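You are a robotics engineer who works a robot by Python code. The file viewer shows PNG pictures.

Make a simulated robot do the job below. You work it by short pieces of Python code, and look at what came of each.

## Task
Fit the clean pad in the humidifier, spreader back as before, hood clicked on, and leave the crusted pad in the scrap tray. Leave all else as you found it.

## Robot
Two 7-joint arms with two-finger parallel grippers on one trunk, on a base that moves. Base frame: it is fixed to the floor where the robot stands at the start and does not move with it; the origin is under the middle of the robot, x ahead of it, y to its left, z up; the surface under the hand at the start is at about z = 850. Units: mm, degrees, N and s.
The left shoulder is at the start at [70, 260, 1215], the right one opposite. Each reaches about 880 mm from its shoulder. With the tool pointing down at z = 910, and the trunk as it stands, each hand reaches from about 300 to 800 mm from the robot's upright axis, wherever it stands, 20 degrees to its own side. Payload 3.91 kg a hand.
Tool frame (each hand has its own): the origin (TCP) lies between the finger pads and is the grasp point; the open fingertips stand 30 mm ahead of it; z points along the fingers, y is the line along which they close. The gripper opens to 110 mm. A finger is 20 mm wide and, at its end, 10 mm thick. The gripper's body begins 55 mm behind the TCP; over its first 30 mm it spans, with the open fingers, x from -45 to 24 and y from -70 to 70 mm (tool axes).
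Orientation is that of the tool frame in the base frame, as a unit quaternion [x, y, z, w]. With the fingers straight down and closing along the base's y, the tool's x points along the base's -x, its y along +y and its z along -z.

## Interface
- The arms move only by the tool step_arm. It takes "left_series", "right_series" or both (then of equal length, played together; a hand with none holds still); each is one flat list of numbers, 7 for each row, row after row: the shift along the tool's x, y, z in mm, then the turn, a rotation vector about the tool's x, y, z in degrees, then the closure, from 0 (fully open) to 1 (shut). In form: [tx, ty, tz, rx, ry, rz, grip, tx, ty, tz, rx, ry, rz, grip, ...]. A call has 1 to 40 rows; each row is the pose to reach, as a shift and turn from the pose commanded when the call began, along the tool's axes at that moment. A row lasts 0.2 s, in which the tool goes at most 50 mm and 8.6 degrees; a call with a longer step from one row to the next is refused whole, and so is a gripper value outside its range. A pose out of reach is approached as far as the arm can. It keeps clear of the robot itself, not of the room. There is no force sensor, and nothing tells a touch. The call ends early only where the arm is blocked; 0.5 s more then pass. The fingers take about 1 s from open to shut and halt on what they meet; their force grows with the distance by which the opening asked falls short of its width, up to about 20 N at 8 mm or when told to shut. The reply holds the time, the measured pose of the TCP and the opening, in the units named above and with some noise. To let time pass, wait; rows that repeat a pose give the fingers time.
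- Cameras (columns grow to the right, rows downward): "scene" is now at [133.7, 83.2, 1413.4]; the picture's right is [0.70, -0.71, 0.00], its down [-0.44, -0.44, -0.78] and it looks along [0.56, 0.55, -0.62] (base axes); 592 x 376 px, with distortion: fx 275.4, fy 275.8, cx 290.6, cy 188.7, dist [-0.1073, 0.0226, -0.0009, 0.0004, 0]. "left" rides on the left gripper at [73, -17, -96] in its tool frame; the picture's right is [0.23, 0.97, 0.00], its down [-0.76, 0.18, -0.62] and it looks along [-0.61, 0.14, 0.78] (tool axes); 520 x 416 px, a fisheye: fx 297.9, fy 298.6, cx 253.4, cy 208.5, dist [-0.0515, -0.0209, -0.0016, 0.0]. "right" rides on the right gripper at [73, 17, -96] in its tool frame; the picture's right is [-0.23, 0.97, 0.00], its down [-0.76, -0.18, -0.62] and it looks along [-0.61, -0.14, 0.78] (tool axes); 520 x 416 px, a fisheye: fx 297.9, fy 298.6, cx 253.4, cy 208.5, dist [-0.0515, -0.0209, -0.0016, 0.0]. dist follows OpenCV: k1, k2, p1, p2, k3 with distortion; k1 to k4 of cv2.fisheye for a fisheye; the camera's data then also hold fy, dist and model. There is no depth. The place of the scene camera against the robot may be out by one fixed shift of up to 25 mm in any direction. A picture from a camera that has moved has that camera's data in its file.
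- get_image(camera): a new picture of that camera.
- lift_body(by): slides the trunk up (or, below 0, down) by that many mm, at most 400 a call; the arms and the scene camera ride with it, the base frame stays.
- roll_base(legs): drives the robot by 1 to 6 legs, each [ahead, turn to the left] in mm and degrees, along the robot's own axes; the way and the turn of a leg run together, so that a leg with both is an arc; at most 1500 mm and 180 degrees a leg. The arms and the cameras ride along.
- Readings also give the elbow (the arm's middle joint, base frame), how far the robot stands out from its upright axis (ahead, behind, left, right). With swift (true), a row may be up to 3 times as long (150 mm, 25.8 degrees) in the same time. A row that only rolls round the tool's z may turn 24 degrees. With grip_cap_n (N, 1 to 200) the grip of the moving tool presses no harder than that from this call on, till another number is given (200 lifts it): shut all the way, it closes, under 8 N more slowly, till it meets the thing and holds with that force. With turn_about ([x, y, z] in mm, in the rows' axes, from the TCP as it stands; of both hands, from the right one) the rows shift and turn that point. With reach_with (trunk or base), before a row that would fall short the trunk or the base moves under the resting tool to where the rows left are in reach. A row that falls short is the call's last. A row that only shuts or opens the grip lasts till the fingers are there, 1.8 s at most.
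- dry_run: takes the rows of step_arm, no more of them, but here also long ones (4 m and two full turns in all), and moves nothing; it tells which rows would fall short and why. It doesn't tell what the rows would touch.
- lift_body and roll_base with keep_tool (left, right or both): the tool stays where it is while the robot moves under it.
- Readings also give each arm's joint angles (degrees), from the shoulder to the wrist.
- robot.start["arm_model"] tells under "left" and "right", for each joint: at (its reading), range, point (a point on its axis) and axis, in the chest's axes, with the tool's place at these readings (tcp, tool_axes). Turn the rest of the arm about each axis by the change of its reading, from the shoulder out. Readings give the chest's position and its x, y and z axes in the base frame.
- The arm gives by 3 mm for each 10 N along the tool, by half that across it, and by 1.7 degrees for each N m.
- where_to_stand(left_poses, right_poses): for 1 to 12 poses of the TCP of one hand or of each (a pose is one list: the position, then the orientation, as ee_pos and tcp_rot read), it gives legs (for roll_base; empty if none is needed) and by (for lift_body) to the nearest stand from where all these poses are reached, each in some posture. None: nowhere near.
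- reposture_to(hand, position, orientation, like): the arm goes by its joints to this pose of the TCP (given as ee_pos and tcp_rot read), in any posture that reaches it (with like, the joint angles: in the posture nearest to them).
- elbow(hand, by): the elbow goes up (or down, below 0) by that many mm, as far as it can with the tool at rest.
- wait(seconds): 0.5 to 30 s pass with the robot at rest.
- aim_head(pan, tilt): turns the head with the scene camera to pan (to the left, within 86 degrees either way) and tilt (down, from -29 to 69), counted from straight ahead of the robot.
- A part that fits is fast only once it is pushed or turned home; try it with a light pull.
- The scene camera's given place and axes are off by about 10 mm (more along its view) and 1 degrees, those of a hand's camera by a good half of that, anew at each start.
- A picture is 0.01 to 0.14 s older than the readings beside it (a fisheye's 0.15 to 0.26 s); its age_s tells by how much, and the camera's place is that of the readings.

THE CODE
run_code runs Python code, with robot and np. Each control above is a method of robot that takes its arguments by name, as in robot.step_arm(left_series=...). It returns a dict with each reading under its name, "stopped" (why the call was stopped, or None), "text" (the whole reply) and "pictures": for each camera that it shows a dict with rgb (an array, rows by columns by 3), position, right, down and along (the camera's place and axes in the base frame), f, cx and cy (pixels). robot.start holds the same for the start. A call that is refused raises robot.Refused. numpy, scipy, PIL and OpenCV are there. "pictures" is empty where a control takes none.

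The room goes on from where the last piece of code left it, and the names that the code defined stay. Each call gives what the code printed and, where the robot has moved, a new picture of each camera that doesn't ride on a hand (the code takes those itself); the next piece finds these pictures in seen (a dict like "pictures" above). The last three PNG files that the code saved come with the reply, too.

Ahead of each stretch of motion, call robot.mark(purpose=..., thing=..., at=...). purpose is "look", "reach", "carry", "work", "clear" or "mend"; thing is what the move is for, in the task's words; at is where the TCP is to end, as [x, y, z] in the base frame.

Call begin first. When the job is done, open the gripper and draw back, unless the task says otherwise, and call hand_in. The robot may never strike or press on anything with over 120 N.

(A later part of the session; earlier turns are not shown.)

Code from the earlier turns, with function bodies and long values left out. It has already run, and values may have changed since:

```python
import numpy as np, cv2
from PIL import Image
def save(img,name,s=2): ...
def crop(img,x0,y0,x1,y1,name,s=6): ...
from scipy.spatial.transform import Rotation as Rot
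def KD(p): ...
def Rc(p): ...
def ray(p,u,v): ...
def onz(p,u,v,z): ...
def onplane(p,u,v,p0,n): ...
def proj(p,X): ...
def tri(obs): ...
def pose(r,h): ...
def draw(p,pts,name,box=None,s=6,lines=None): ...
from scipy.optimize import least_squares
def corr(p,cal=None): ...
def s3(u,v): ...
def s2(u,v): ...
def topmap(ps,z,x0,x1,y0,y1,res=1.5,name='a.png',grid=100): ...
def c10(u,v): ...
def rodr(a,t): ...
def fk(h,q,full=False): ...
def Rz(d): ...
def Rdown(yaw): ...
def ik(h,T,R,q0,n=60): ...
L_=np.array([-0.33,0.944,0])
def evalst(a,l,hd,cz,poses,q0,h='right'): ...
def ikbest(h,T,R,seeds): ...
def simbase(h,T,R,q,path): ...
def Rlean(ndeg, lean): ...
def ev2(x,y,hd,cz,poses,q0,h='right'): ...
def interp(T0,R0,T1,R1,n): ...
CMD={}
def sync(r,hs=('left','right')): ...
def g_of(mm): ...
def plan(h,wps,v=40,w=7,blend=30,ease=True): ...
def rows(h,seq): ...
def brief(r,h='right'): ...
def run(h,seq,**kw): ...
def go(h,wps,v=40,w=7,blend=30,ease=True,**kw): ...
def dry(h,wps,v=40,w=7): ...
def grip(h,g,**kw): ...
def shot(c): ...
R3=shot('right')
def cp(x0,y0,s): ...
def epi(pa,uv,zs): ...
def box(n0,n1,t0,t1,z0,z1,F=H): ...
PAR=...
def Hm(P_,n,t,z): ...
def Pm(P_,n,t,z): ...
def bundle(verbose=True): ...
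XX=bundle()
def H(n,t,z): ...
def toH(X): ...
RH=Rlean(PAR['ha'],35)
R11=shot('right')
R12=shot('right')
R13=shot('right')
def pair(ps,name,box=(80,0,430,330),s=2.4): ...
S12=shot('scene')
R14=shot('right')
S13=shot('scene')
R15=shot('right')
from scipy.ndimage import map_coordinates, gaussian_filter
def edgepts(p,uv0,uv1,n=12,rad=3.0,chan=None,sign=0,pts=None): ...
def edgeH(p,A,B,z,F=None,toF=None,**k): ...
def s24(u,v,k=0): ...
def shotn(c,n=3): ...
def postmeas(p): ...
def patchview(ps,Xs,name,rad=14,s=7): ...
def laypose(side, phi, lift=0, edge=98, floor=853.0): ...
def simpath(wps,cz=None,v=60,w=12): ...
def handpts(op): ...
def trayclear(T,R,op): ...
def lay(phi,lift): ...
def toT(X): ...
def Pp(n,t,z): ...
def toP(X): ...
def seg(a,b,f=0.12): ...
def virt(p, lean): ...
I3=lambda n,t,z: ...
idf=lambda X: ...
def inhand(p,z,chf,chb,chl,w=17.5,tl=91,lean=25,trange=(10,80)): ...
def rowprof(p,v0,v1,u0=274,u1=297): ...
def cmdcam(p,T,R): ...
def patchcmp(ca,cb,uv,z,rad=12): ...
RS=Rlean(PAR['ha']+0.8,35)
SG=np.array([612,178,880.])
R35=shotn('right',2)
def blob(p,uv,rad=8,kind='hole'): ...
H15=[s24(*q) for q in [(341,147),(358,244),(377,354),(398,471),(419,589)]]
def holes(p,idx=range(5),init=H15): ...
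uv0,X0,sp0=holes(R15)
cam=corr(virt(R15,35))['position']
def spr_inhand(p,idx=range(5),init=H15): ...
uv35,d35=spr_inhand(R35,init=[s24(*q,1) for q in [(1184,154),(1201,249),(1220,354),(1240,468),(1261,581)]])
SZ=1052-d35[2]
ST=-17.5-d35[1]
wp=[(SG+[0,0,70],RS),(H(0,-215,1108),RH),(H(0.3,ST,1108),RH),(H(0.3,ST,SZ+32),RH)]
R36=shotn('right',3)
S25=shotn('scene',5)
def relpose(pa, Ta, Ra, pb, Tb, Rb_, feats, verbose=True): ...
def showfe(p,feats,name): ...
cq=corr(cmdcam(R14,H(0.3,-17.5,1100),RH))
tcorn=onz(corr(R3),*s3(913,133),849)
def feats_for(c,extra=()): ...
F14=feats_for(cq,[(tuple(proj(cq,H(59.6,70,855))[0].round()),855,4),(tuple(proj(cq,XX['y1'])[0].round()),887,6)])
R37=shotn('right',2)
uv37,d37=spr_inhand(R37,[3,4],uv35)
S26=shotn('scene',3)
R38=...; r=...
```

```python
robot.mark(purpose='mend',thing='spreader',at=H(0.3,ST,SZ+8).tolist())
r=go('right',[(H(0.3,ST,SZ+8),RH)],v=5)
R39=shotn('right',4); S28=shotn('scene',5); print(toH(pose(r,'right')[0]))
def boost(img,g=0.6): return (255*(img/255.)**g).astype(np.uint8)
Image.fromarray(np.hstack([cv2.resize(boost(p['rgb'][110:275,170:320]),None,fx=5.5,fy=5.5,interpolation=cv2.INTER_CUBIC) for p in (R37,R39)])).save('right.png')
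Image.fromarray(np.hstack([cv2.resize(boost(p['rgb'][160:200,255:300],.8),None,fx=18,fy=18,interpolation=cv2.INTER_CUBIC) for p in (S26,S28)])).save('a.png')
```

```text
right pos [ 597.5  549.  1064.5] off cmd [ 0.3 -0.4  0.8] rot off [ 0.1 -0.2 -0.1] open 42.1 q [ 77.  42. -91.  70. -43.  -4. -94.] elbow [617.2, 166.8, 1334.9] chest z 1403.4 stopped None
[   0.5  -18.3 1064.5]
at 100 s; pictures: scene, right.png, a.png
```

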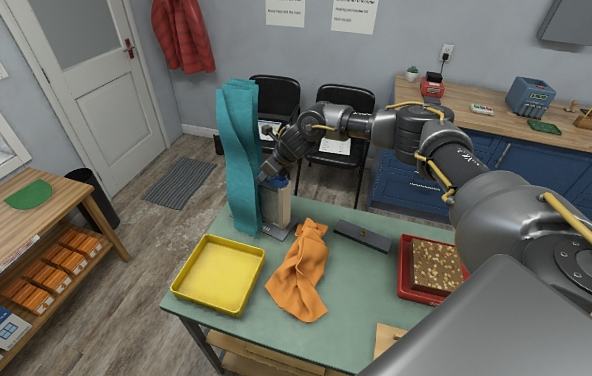

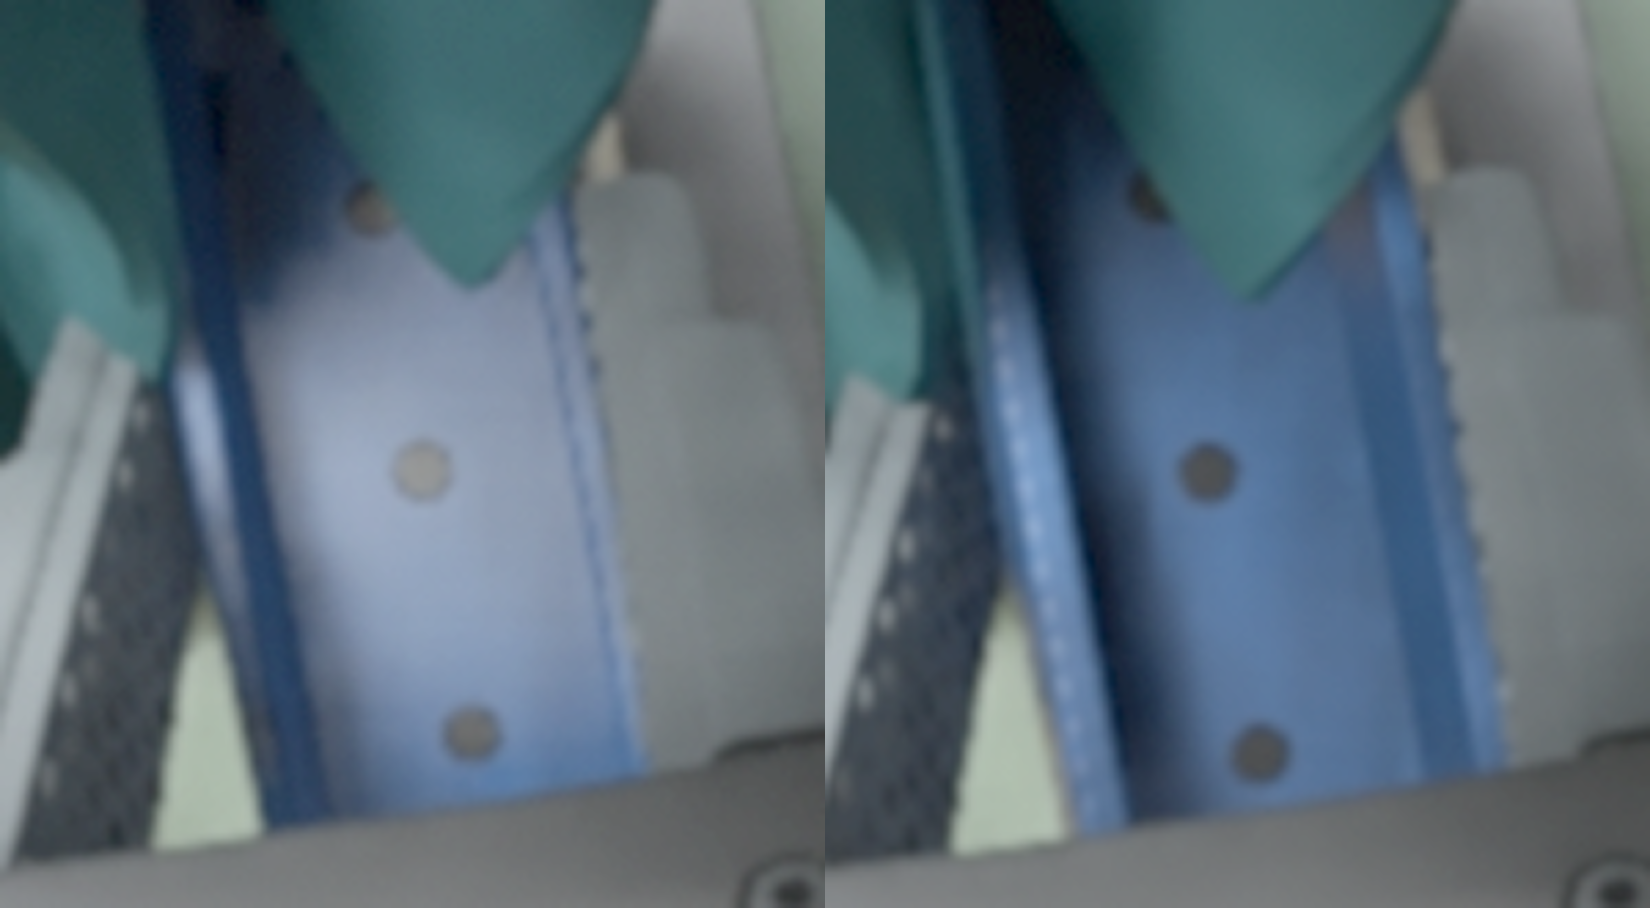

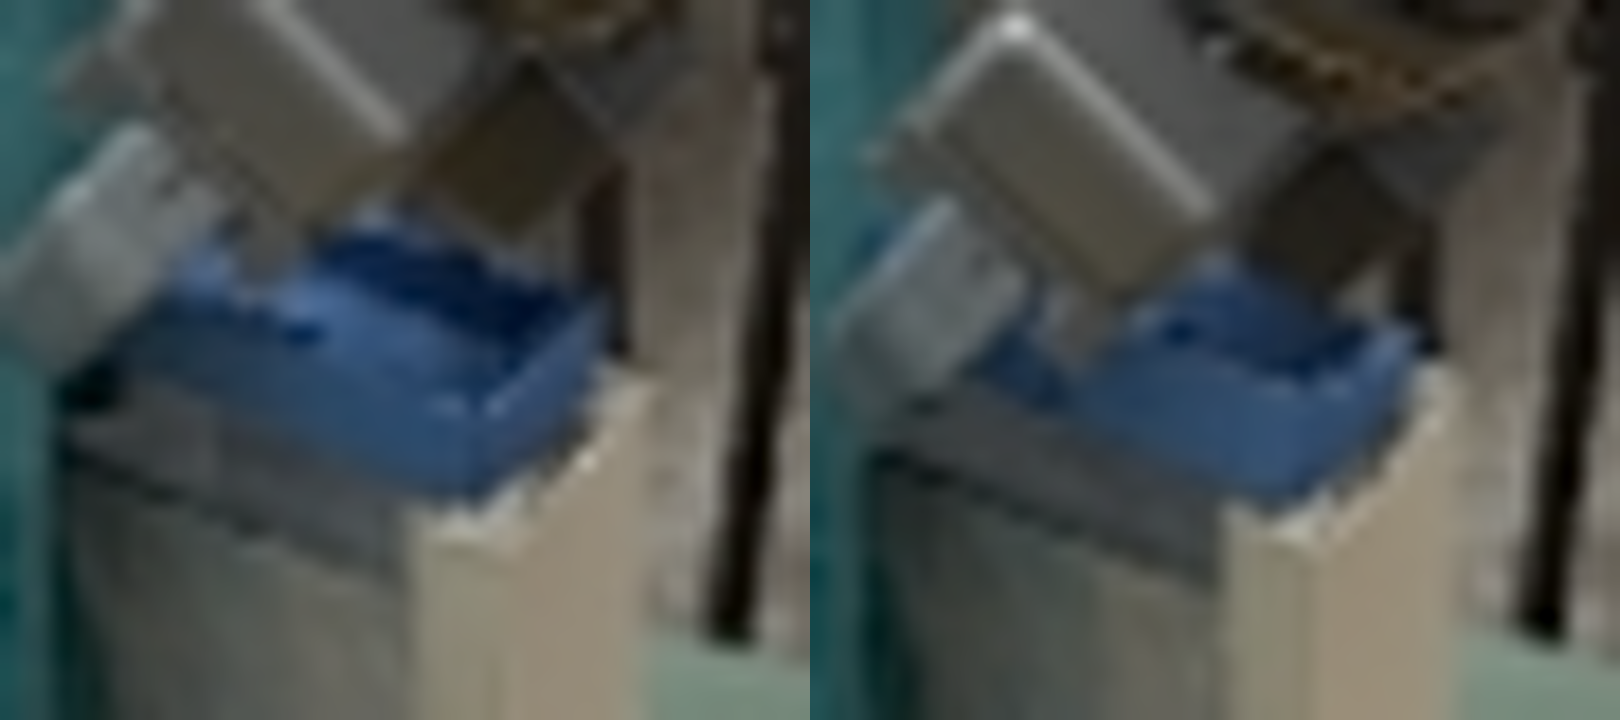

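```python
z0=CMD['right'][0][2]
robot.mark(purpose='mend',thing='spreader',at=H(7.5,ST,z0).tolist())
r=go('right',[(H(0.3,ST,z0+17),RH),(H(7.5,ST,z0+17),RH)],v=8,blend=1,grip_cap_n=7)
R40=shotn('right',2); _=spr_inhand(R40,[3,4],uv35); S29=shotn('scene',3)
r=go('right',[(H(7.5,ST,z0+1),RH)],v=4)
R41=shotn('right',3); _=spr_inhand(R41,[3,4],uv35); S30=shotn('scene',3); print(toH(pose(r,'right')[0]))
def zoomR(ps): Image.fromarray(np.hstack([cv2.resize(boost(p['rgb'][110:275,170:320]),None,fx=3.7,fy=3.7,interpolation=cv2.INTER_CUBIC) for p in ps])).save('right.png')
def zoomS(ps,box=(255,155,300,205),s=12): Image.fromarray(np.hstack([cv2.resize(boost(p['rgb'][box[1]:box[3],box[0]:box[2]],.8),None,fx=s,fy=s,interpolation=cv2.INTER_CUBIC) for p in ps])).save('a.png')
zoomR([R37,R40,R41]); zoomS([S26,S29,S30])
```

```text
right pos [ 604.2  548.7 1082.1] off cmd [-0.2 -1.5  1.4] rot off [-0.  -0.3 -0.2] open 42.4 q [ 79.  43. -90.  70. -44.  -3. -94.] elbow [619.3, 165.0, 1344.7] chest z 1403.4 stopped None
shift vs first grip [-2.09, 0.71, 6.91] n per hole [-2.1, -2.07] t per hole [0.68, 0.73]
right pos [ 599.8  548.4 1067.6] off cmd [-4.6 -1.8  2.9] rot off [ 0.1 -0.1 -0.2] open 42.4 q [ 77.  42. -91.  69. -43.  -3. -95.] elbow [612.7, 166.0, 1337.0] chest z 1402.3 stopped None
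shift vs first grip [-2.12, 0.64, 7.1] n per hole [-2.1, -2.13] t per hole [0.61, 0.66]
[   2.7  -19.2 1067.6]
at 103 s; pictures: scene, right.png, a.png
```

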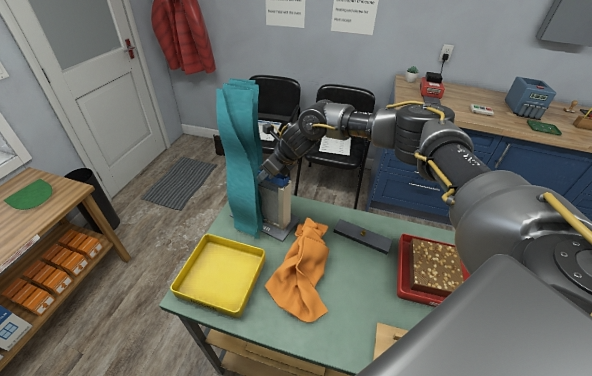

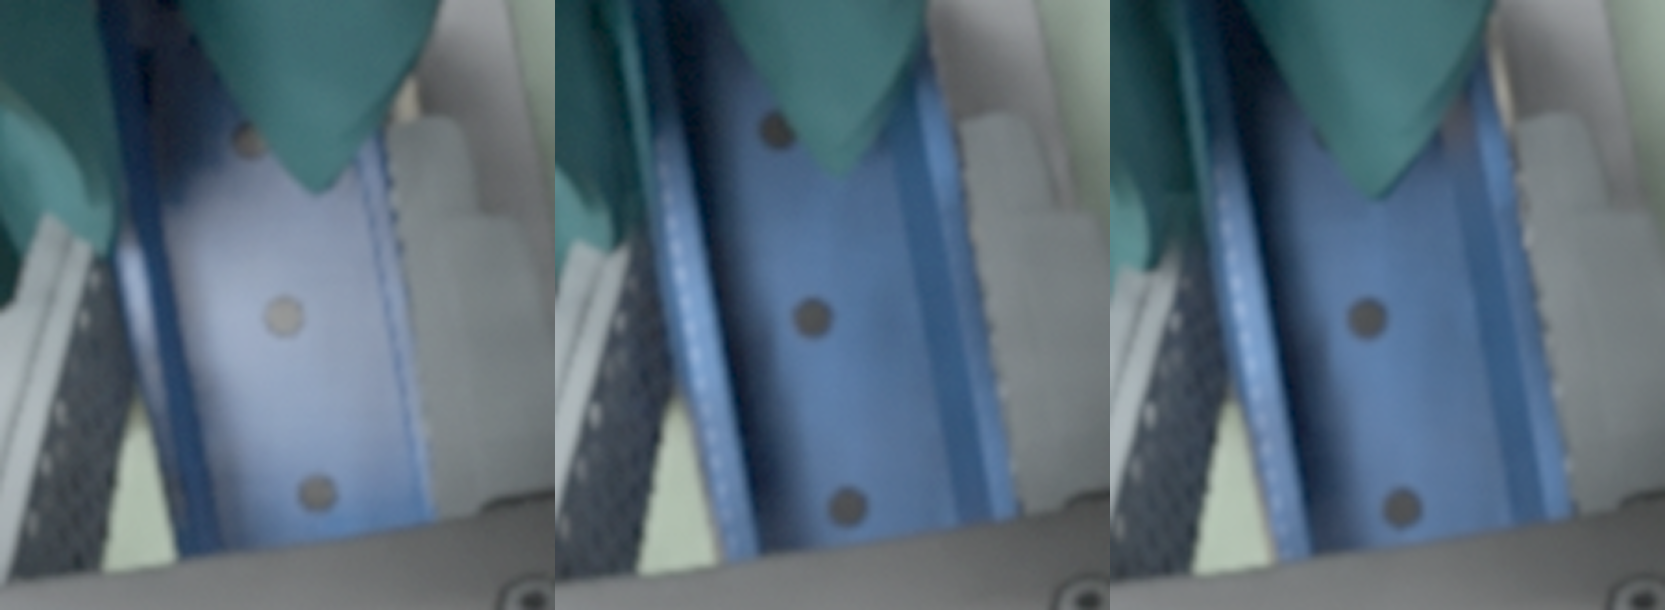

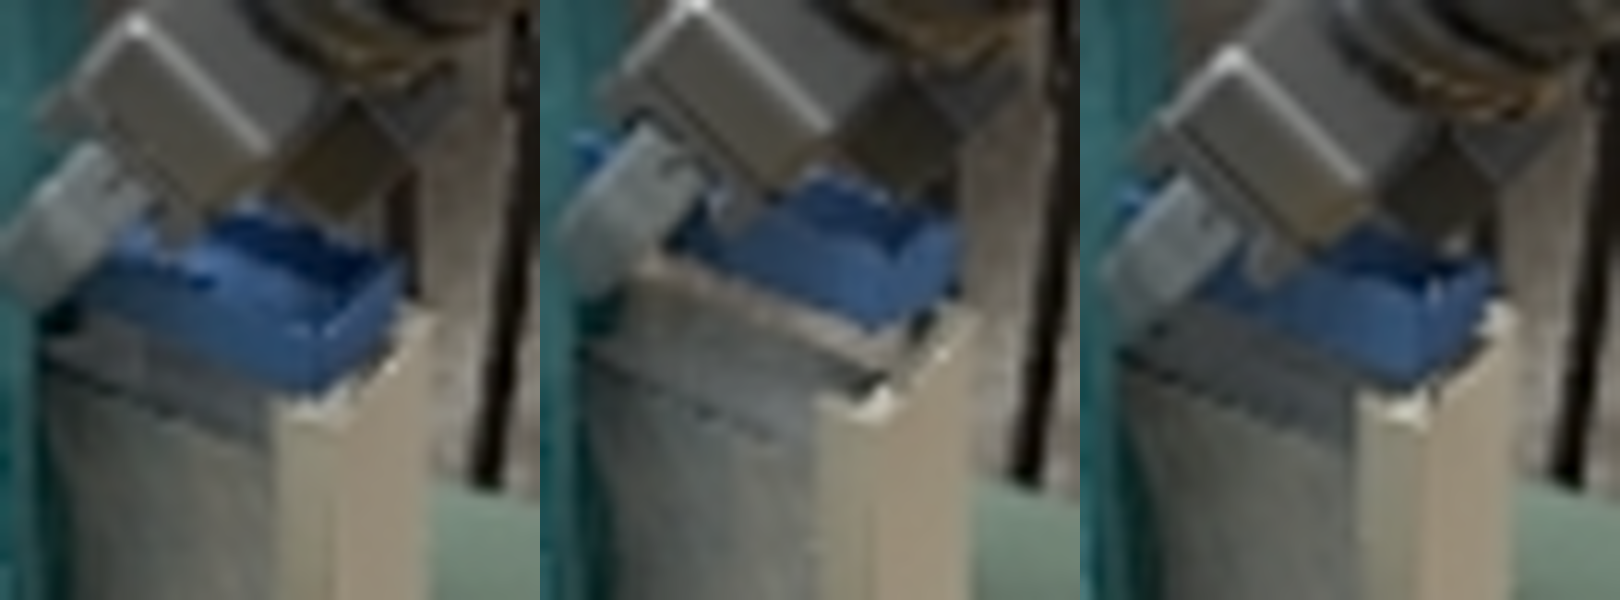

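```python
robot.mark(purpose='mend',thing='spreader',at=H(13.5,ST,z0).tolist())
r=go('right',[(H(6,ST,z0+18),RH),(H(13.5,ST,z0+18),RH),(H(13.5,ST,z0+2),RH)],v=6,blend=1)
R42=shotn('right',3); _=spr_inhand(R42,[3,4],uv35); S31=shotn('scene',3); print(toH(pose(r,'right')[0]))
zoomR([R37,R41,R42]); zoomS([S26,S30,S31])
```

```text
right pos [ 609.5  549.6 1067.4] off cmd [-0.9 -1.3  1.7] rot off [ 0.1 -0.1  0.2] open 38.1 q [ 78.  42. -92.  67. -42.  -2. -96.] elbow [614.3, 168.3, 1340.5] chest z 1407.5 stopped None
shift vs first grip [0.1, 0.84, 9.67] n per hole [0.01, 0.18] t per hole [0.82, 0.87]
[  12.5  -19.1 1067.4]
at 106 s; pictures: scene, right.png, a.png
```

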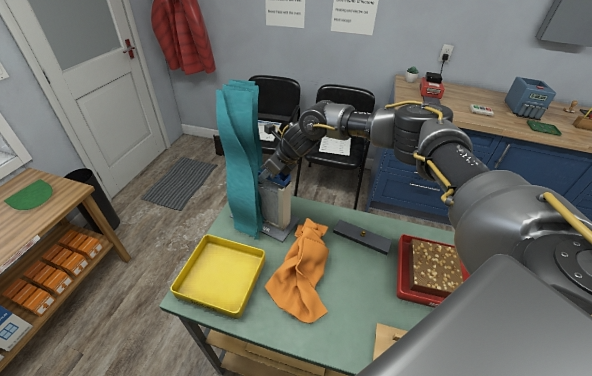

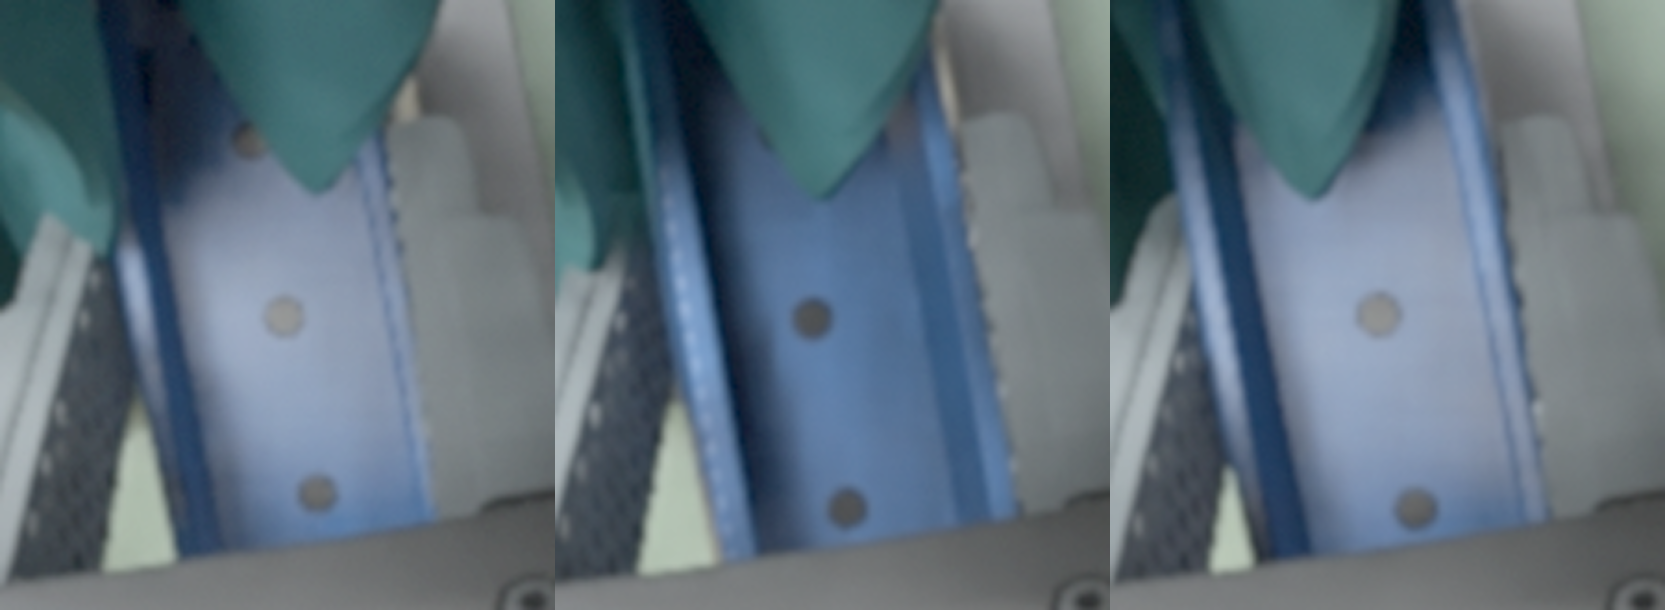

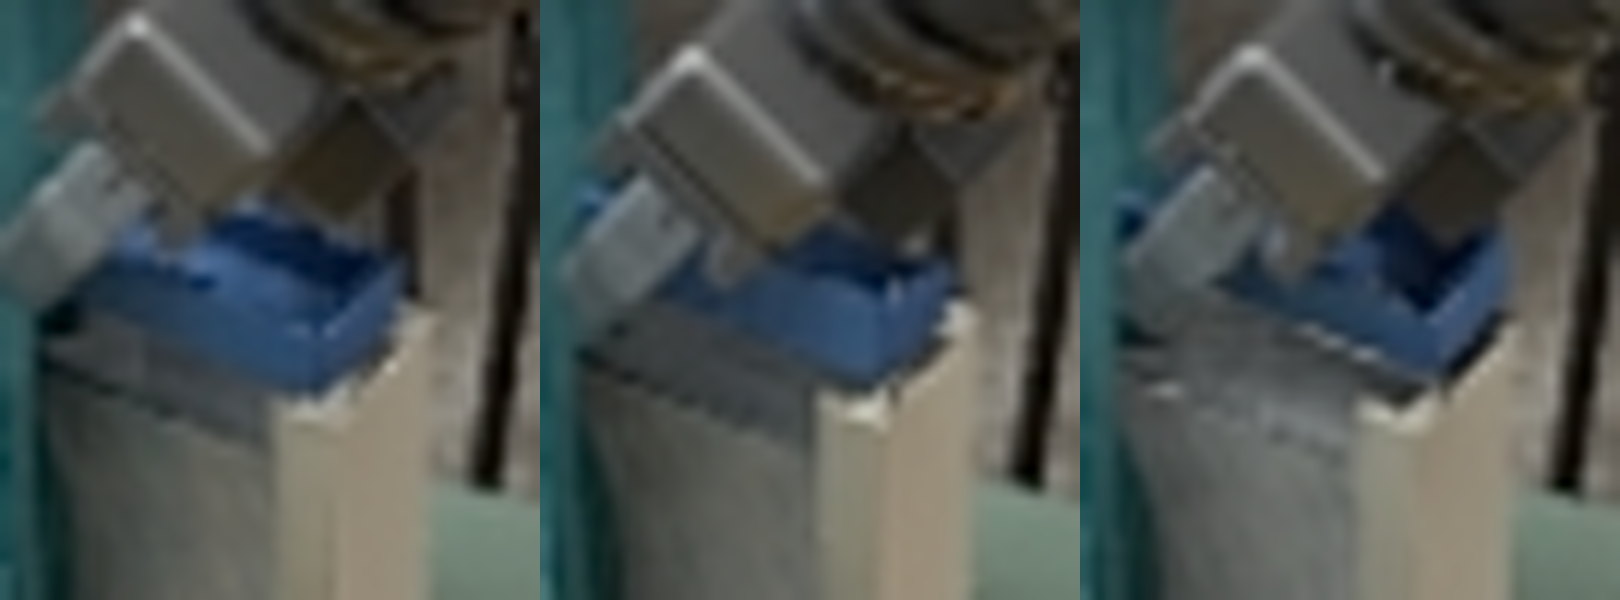

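```python
def truepose(p,z=None,ref=None):
    T,R=pose(p['r'],'right'); T0=H(*toH(T)); x=relpose(R14,H(0.3,-17.5,1100),RH,p,T0,RH,F14,verbose=False); h=toH(T0)
    print('read',h,'seen',h+x[:3],'rot',x[3:].round(2).tolist()); return h+x[:3],x[3:]
for nm,p in dict(R12=R12,R13=R13,R36=R36,R37=R37,R38=R38,R39=R39,R41=R41,R42=R42,R11=R11).items(): print(nm,end=' '); truepose(p)
```

```text
R12 read [  -0.2  -18.7 1053.5] seen [   0.3  -17.  1055.6] rot [-0.03, 0.1, 0.09]
R13 read [   0.2  -18.4 1053.1] seen [   1.1  -16.2 1054.9] rot [0.0, 0.01, -0.02]
R36 read [  -1.1  -20.8 1089.1] seen [   1.   -16.5 1089.5] rot [-0.0, -0.0, -0.04]
R37 read [  -1.3  -18.6 1081.5] seen [   0.7  -17.4 1079.7] rot [0.79, 0.28, -0.09]
R38 read [  -0.4  -18.2 1064.2] seen [   1.1  -16.8 1065.6] rot [0.97, 0.29, -0.19]
R39 read [   0.5  -18.3 1064.5] seen [   0.8  -17.  1065.3] rot [0.21, 0.02, -0.07]
R41 read [   2.7  -19.2 1067.6] seen [   4.8  -16.9 1068. ] rot [0.27, 0.05, 0.13]
R42 read [  12.5  -19.1 1067.4] seen [  13.3  -16.8 1067.8] rot [0.13, 0.08, 0.25]
R11 read [  -1.1  -87.4 1106.8] seen [   1.7  -85.  1105.1] rot [0.09, 0.13, -0.05]
at 106 s; pictures: none, as the robot has not moved
```

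```python
robot.mark(purpose='mend',thing='spreader',at=H(1.7,ST,1058).tolist())
r=go('right',[(H(13,ST-0.3,1071),RH),(H(1.7,ST-0.3,1071),RH)],v=6,blend=1)
R43=shotn('right',3); _=spr_inhand(R43,[3,4],uv35); truepose(R43)
```

```text
right pos [ 598.4  547.4 1071.6] off cmd [-0.3 -1.9  0.6] rot off [ 0.1 -0.1  0. ] open 38.2 q [ 78.  43. -92.  70. -43.  -4. -94.] elbow [616.1, 167.2, 1341.6] chest z 1407.5 stopped None
shift vs first grip [0.08, 0.92, 9.96] n per hole [-0.0, 0.15] t per hole [0.89, 0.94]
read [   1.2  -20.  1071.6] seen [   3.8  -18.1 1071.7] rot [0.16, 0.07, 0.13]
at 107 s; pictures: scene
```

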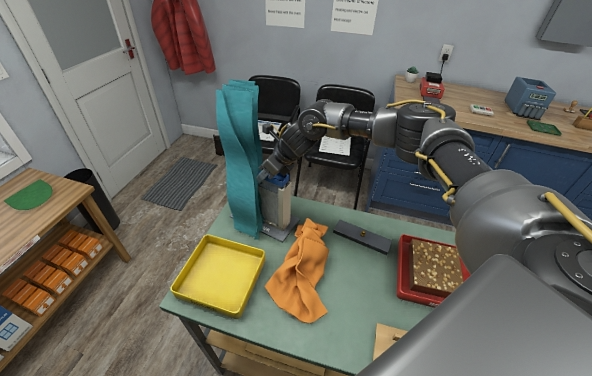

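```python
r=go('right',[(H(0.6,ST+0.2,1070),RH),(H(0.6,ST+0.2,1061),RH)],v=3,blend=0.3)
R44=shotn('right',3); _=spr_inhand(R44,[3,4],uv35); truepose(R44); S32=shotn('scene',3)
zoomR([R42,R43,R44]); zoomS([S12,S31,S32])
```

```text
right pos [ 596.5  549.1 1063.1] off cmd [-1.  -0.5  2.1] rot off [ 0.3 -0.1  0.1] open 37.8 q [ 77.  42. -92.  70. -41.  -4. -94.] elbow [613.7, 170.7, 1338.3] chest z 1407.5 stopped None
shift vs first grip [-0.11, 1.12, 9.09] n per hole [-0.26, 0.04] t per hole [1.1, 1.15]
read [  -0.5  -18.1 1063.1] seen [   0.7  -17.3 1063.9] rot [0.42, 0.2, 0.14]
at 109 s; pictures: scene, right.png, a.png
```

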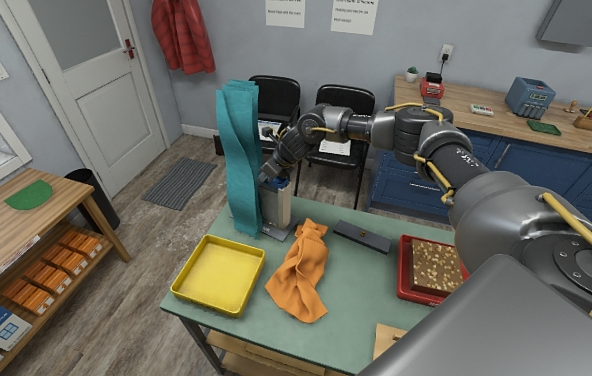

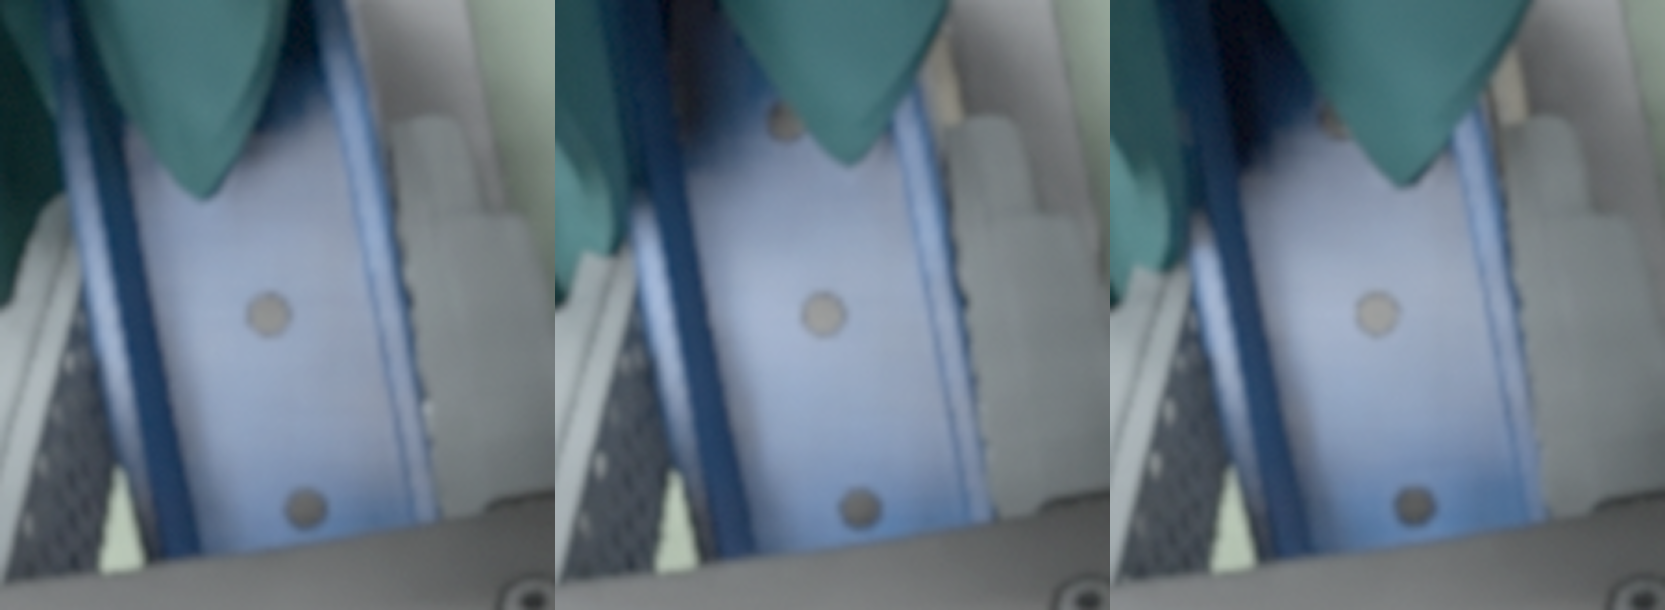

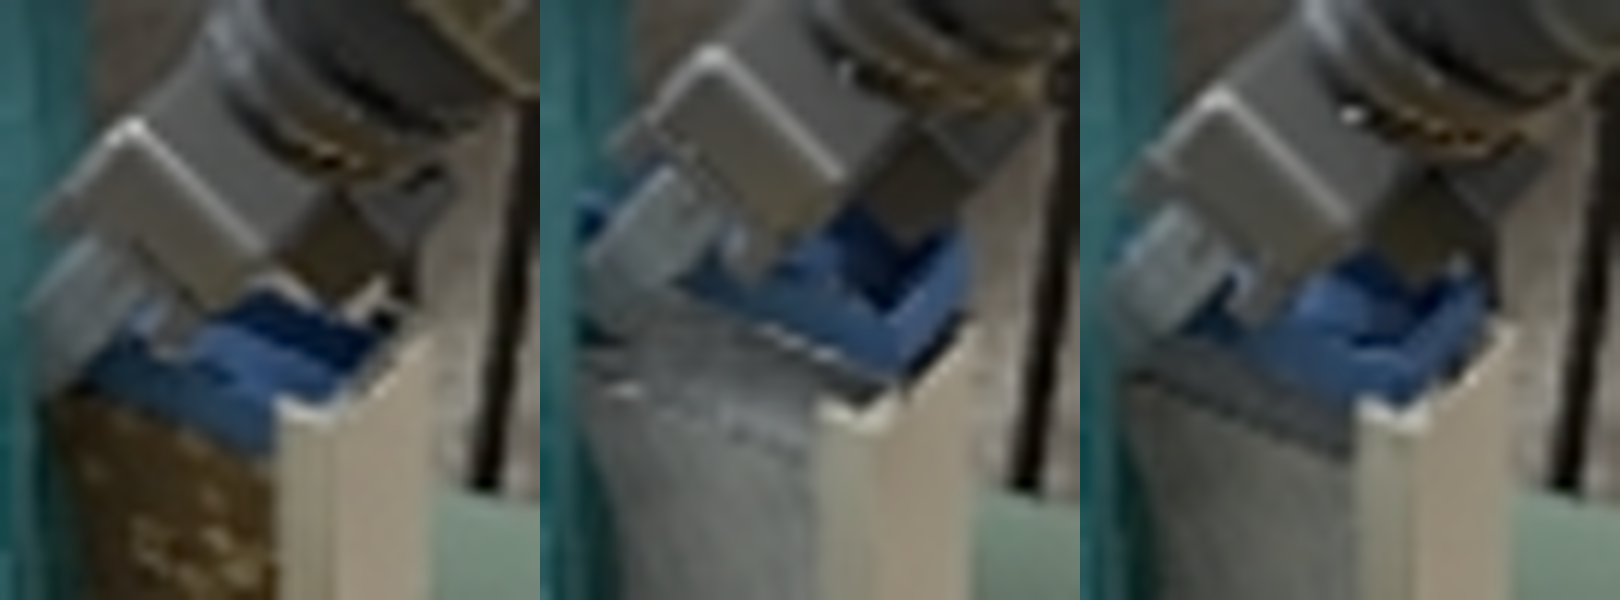

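```python
RH2=Rlean(PAR['ha']-0.55,35)
robot.mark(purpose='mend',thing='spreader',at=H(2.8,ST-0.3,1059).tolist())
r=go('right',[(H(2.8,ST-0.3,1062),RH2)],v=2)
R45=shotn('right',3); _=spr_inhand(R45,[3,4],uv35); truepose(R45); S33=shotn('scene',3)
zoomR([R43,R44,R45]); zoomS([S26,S32,S33])
```

```text
right pos [ 598.4  548.  1062.8] off cmd [-1.4 -1.4  0.8] rot off [-0.1 -0.3  0.1] open 37.8 q [ 77.  42. -92.  70. -42.  -4. -94.] elbow [611.9, 168.2, 1334.9] chest z 1407.5 stopped None
shift vs first grip [-0.06, 1.16, 9.26] n per hole [-0.24, 0.13] t per hole [1.13, 1.18]
read [   1.3  -19.4 1062.8] seen [   2.2  -17.7 1063.1] rot [0.13, 0.04, -0.15]
at 109 s; pictures: scene, right.png, a.png
```

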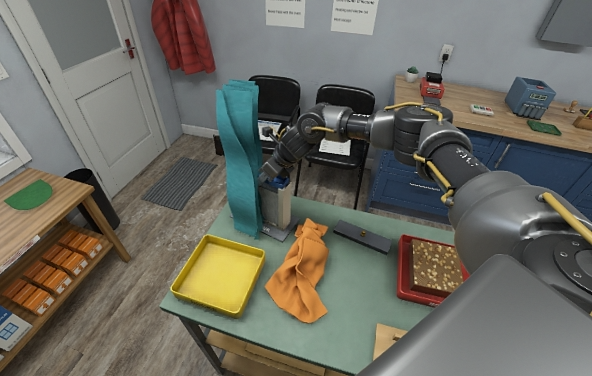

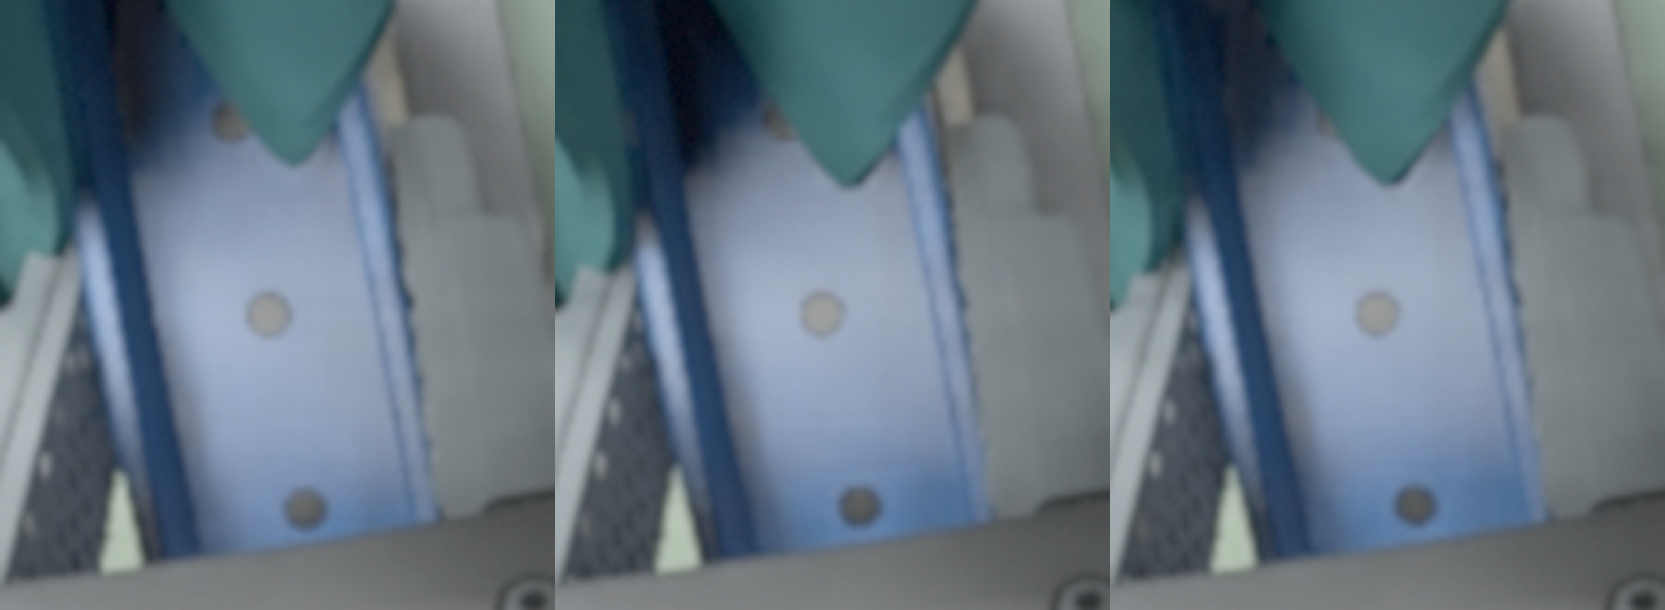

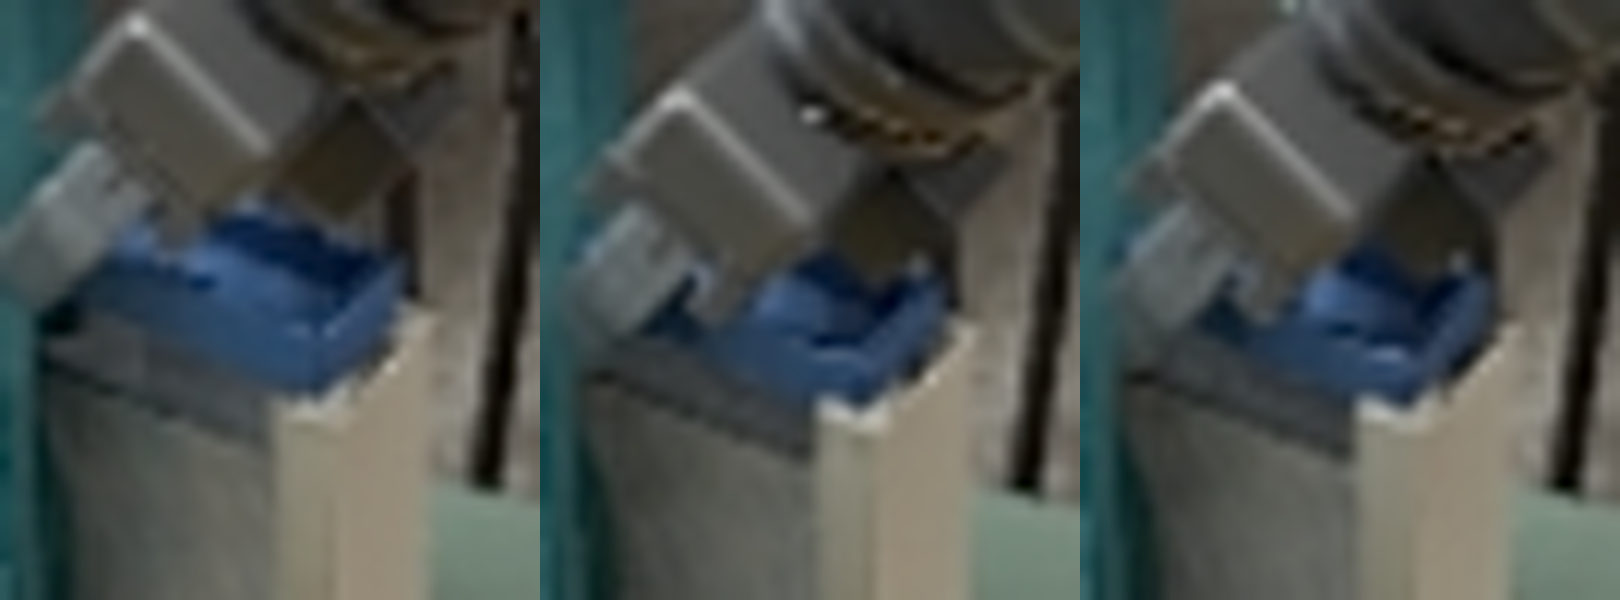

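```python
r=go('right',[(H(2.8,ST-0.3,1057.5),RH2)],v=2.5)
R46=shotn('right',3); _=spr_inhand(R46,[3,4],uv35); truepose(R46); S34=shotn('scene',3)
zoomR([R44,R45,R46]); zoomS([S32,S33,S34])
```

```text
right pos [ 599.   547.8 1058.6] off cmd [-0.8 -1.6  1.1] rot off [ 0.  -0.1 -0. ] open 37.8 q [ 76.  42. -92.  69. -41.  -4. -94.] elbow [615.5, 168.5, 1332.8] chest z 1405.6 stopped None
shift vs first grip [-0.02, 1.18, 9.47] n per hole [-0.24, 0.2] t per hole [1.16, 1.21]
read [   1.9  -19.7 1058.6] seen [   2.6  -18.1 1060.7] rot [-0.04, 0.05, -0.44]
at 110 s; pictures: scene, right.png, a.png
```

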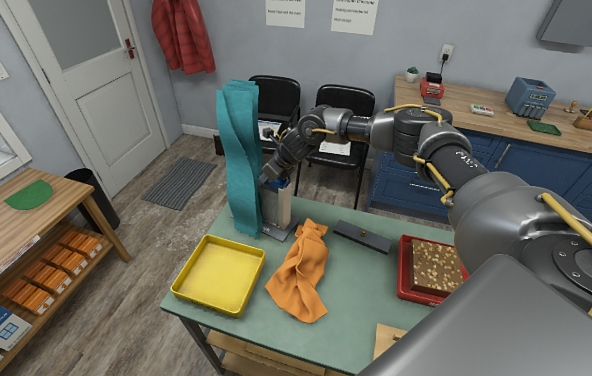

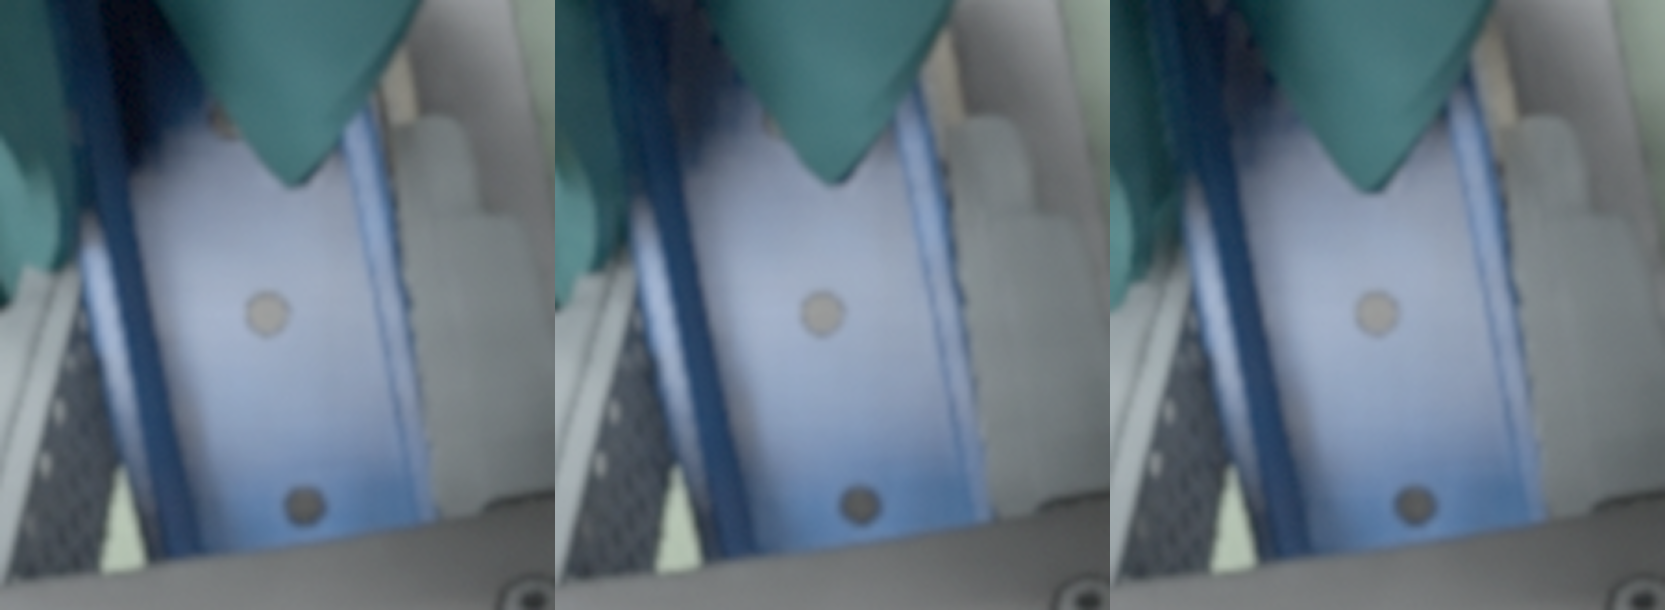

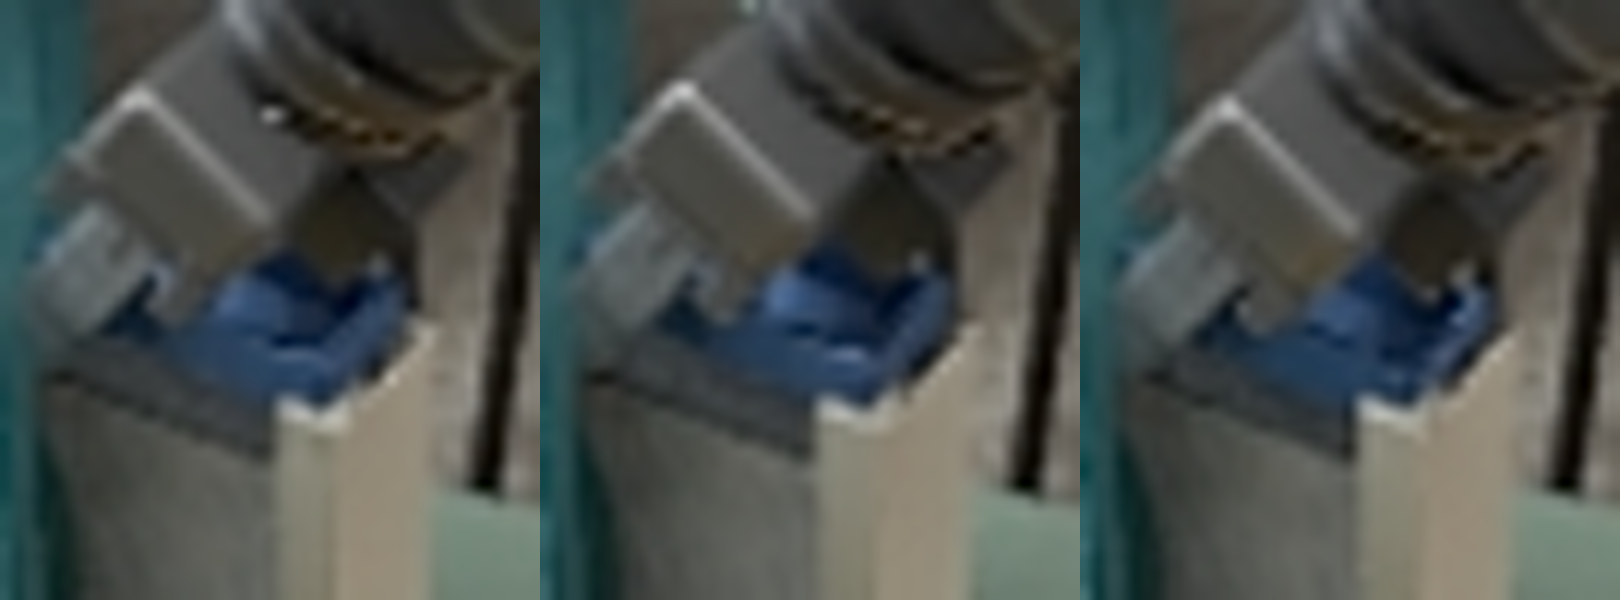

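```python
robot.mark(purpose='clear',thing='spreader',at=H(0,-85,1105).tolist())
r=grip('right',g_of(54))
R47=shotn('right',3); _=spr_inhand(R47,[3,4]); truepose(R47); S35=shotn('scene',3)
zoomR([R12,R46,R47]); zoomS([S12,S34,S35])
```

```text
right pos [ 598.8  547.9 1059.3] off cmd [-1.  -1.5  1.8] rot off [ 0.  -0.1 -0. ] open 53.8 q [ 76.  42. -92.  69. -41.  -4. -94.] elbow [612.3, 171.9, 1334.7] chest z 1405.6 stopped None
shift vs first grip [-0.76, 2.27, -6.74] n per hole [-0.93, -0.59] t per hole [2.24, 2.29]
read [   1.7  -19.6 1059.3] seen [   3.   -17.6 1059.5] rot [0.17, 0.24, -0.49]
at 112 s; pictures: scene, right.png, a.png
```

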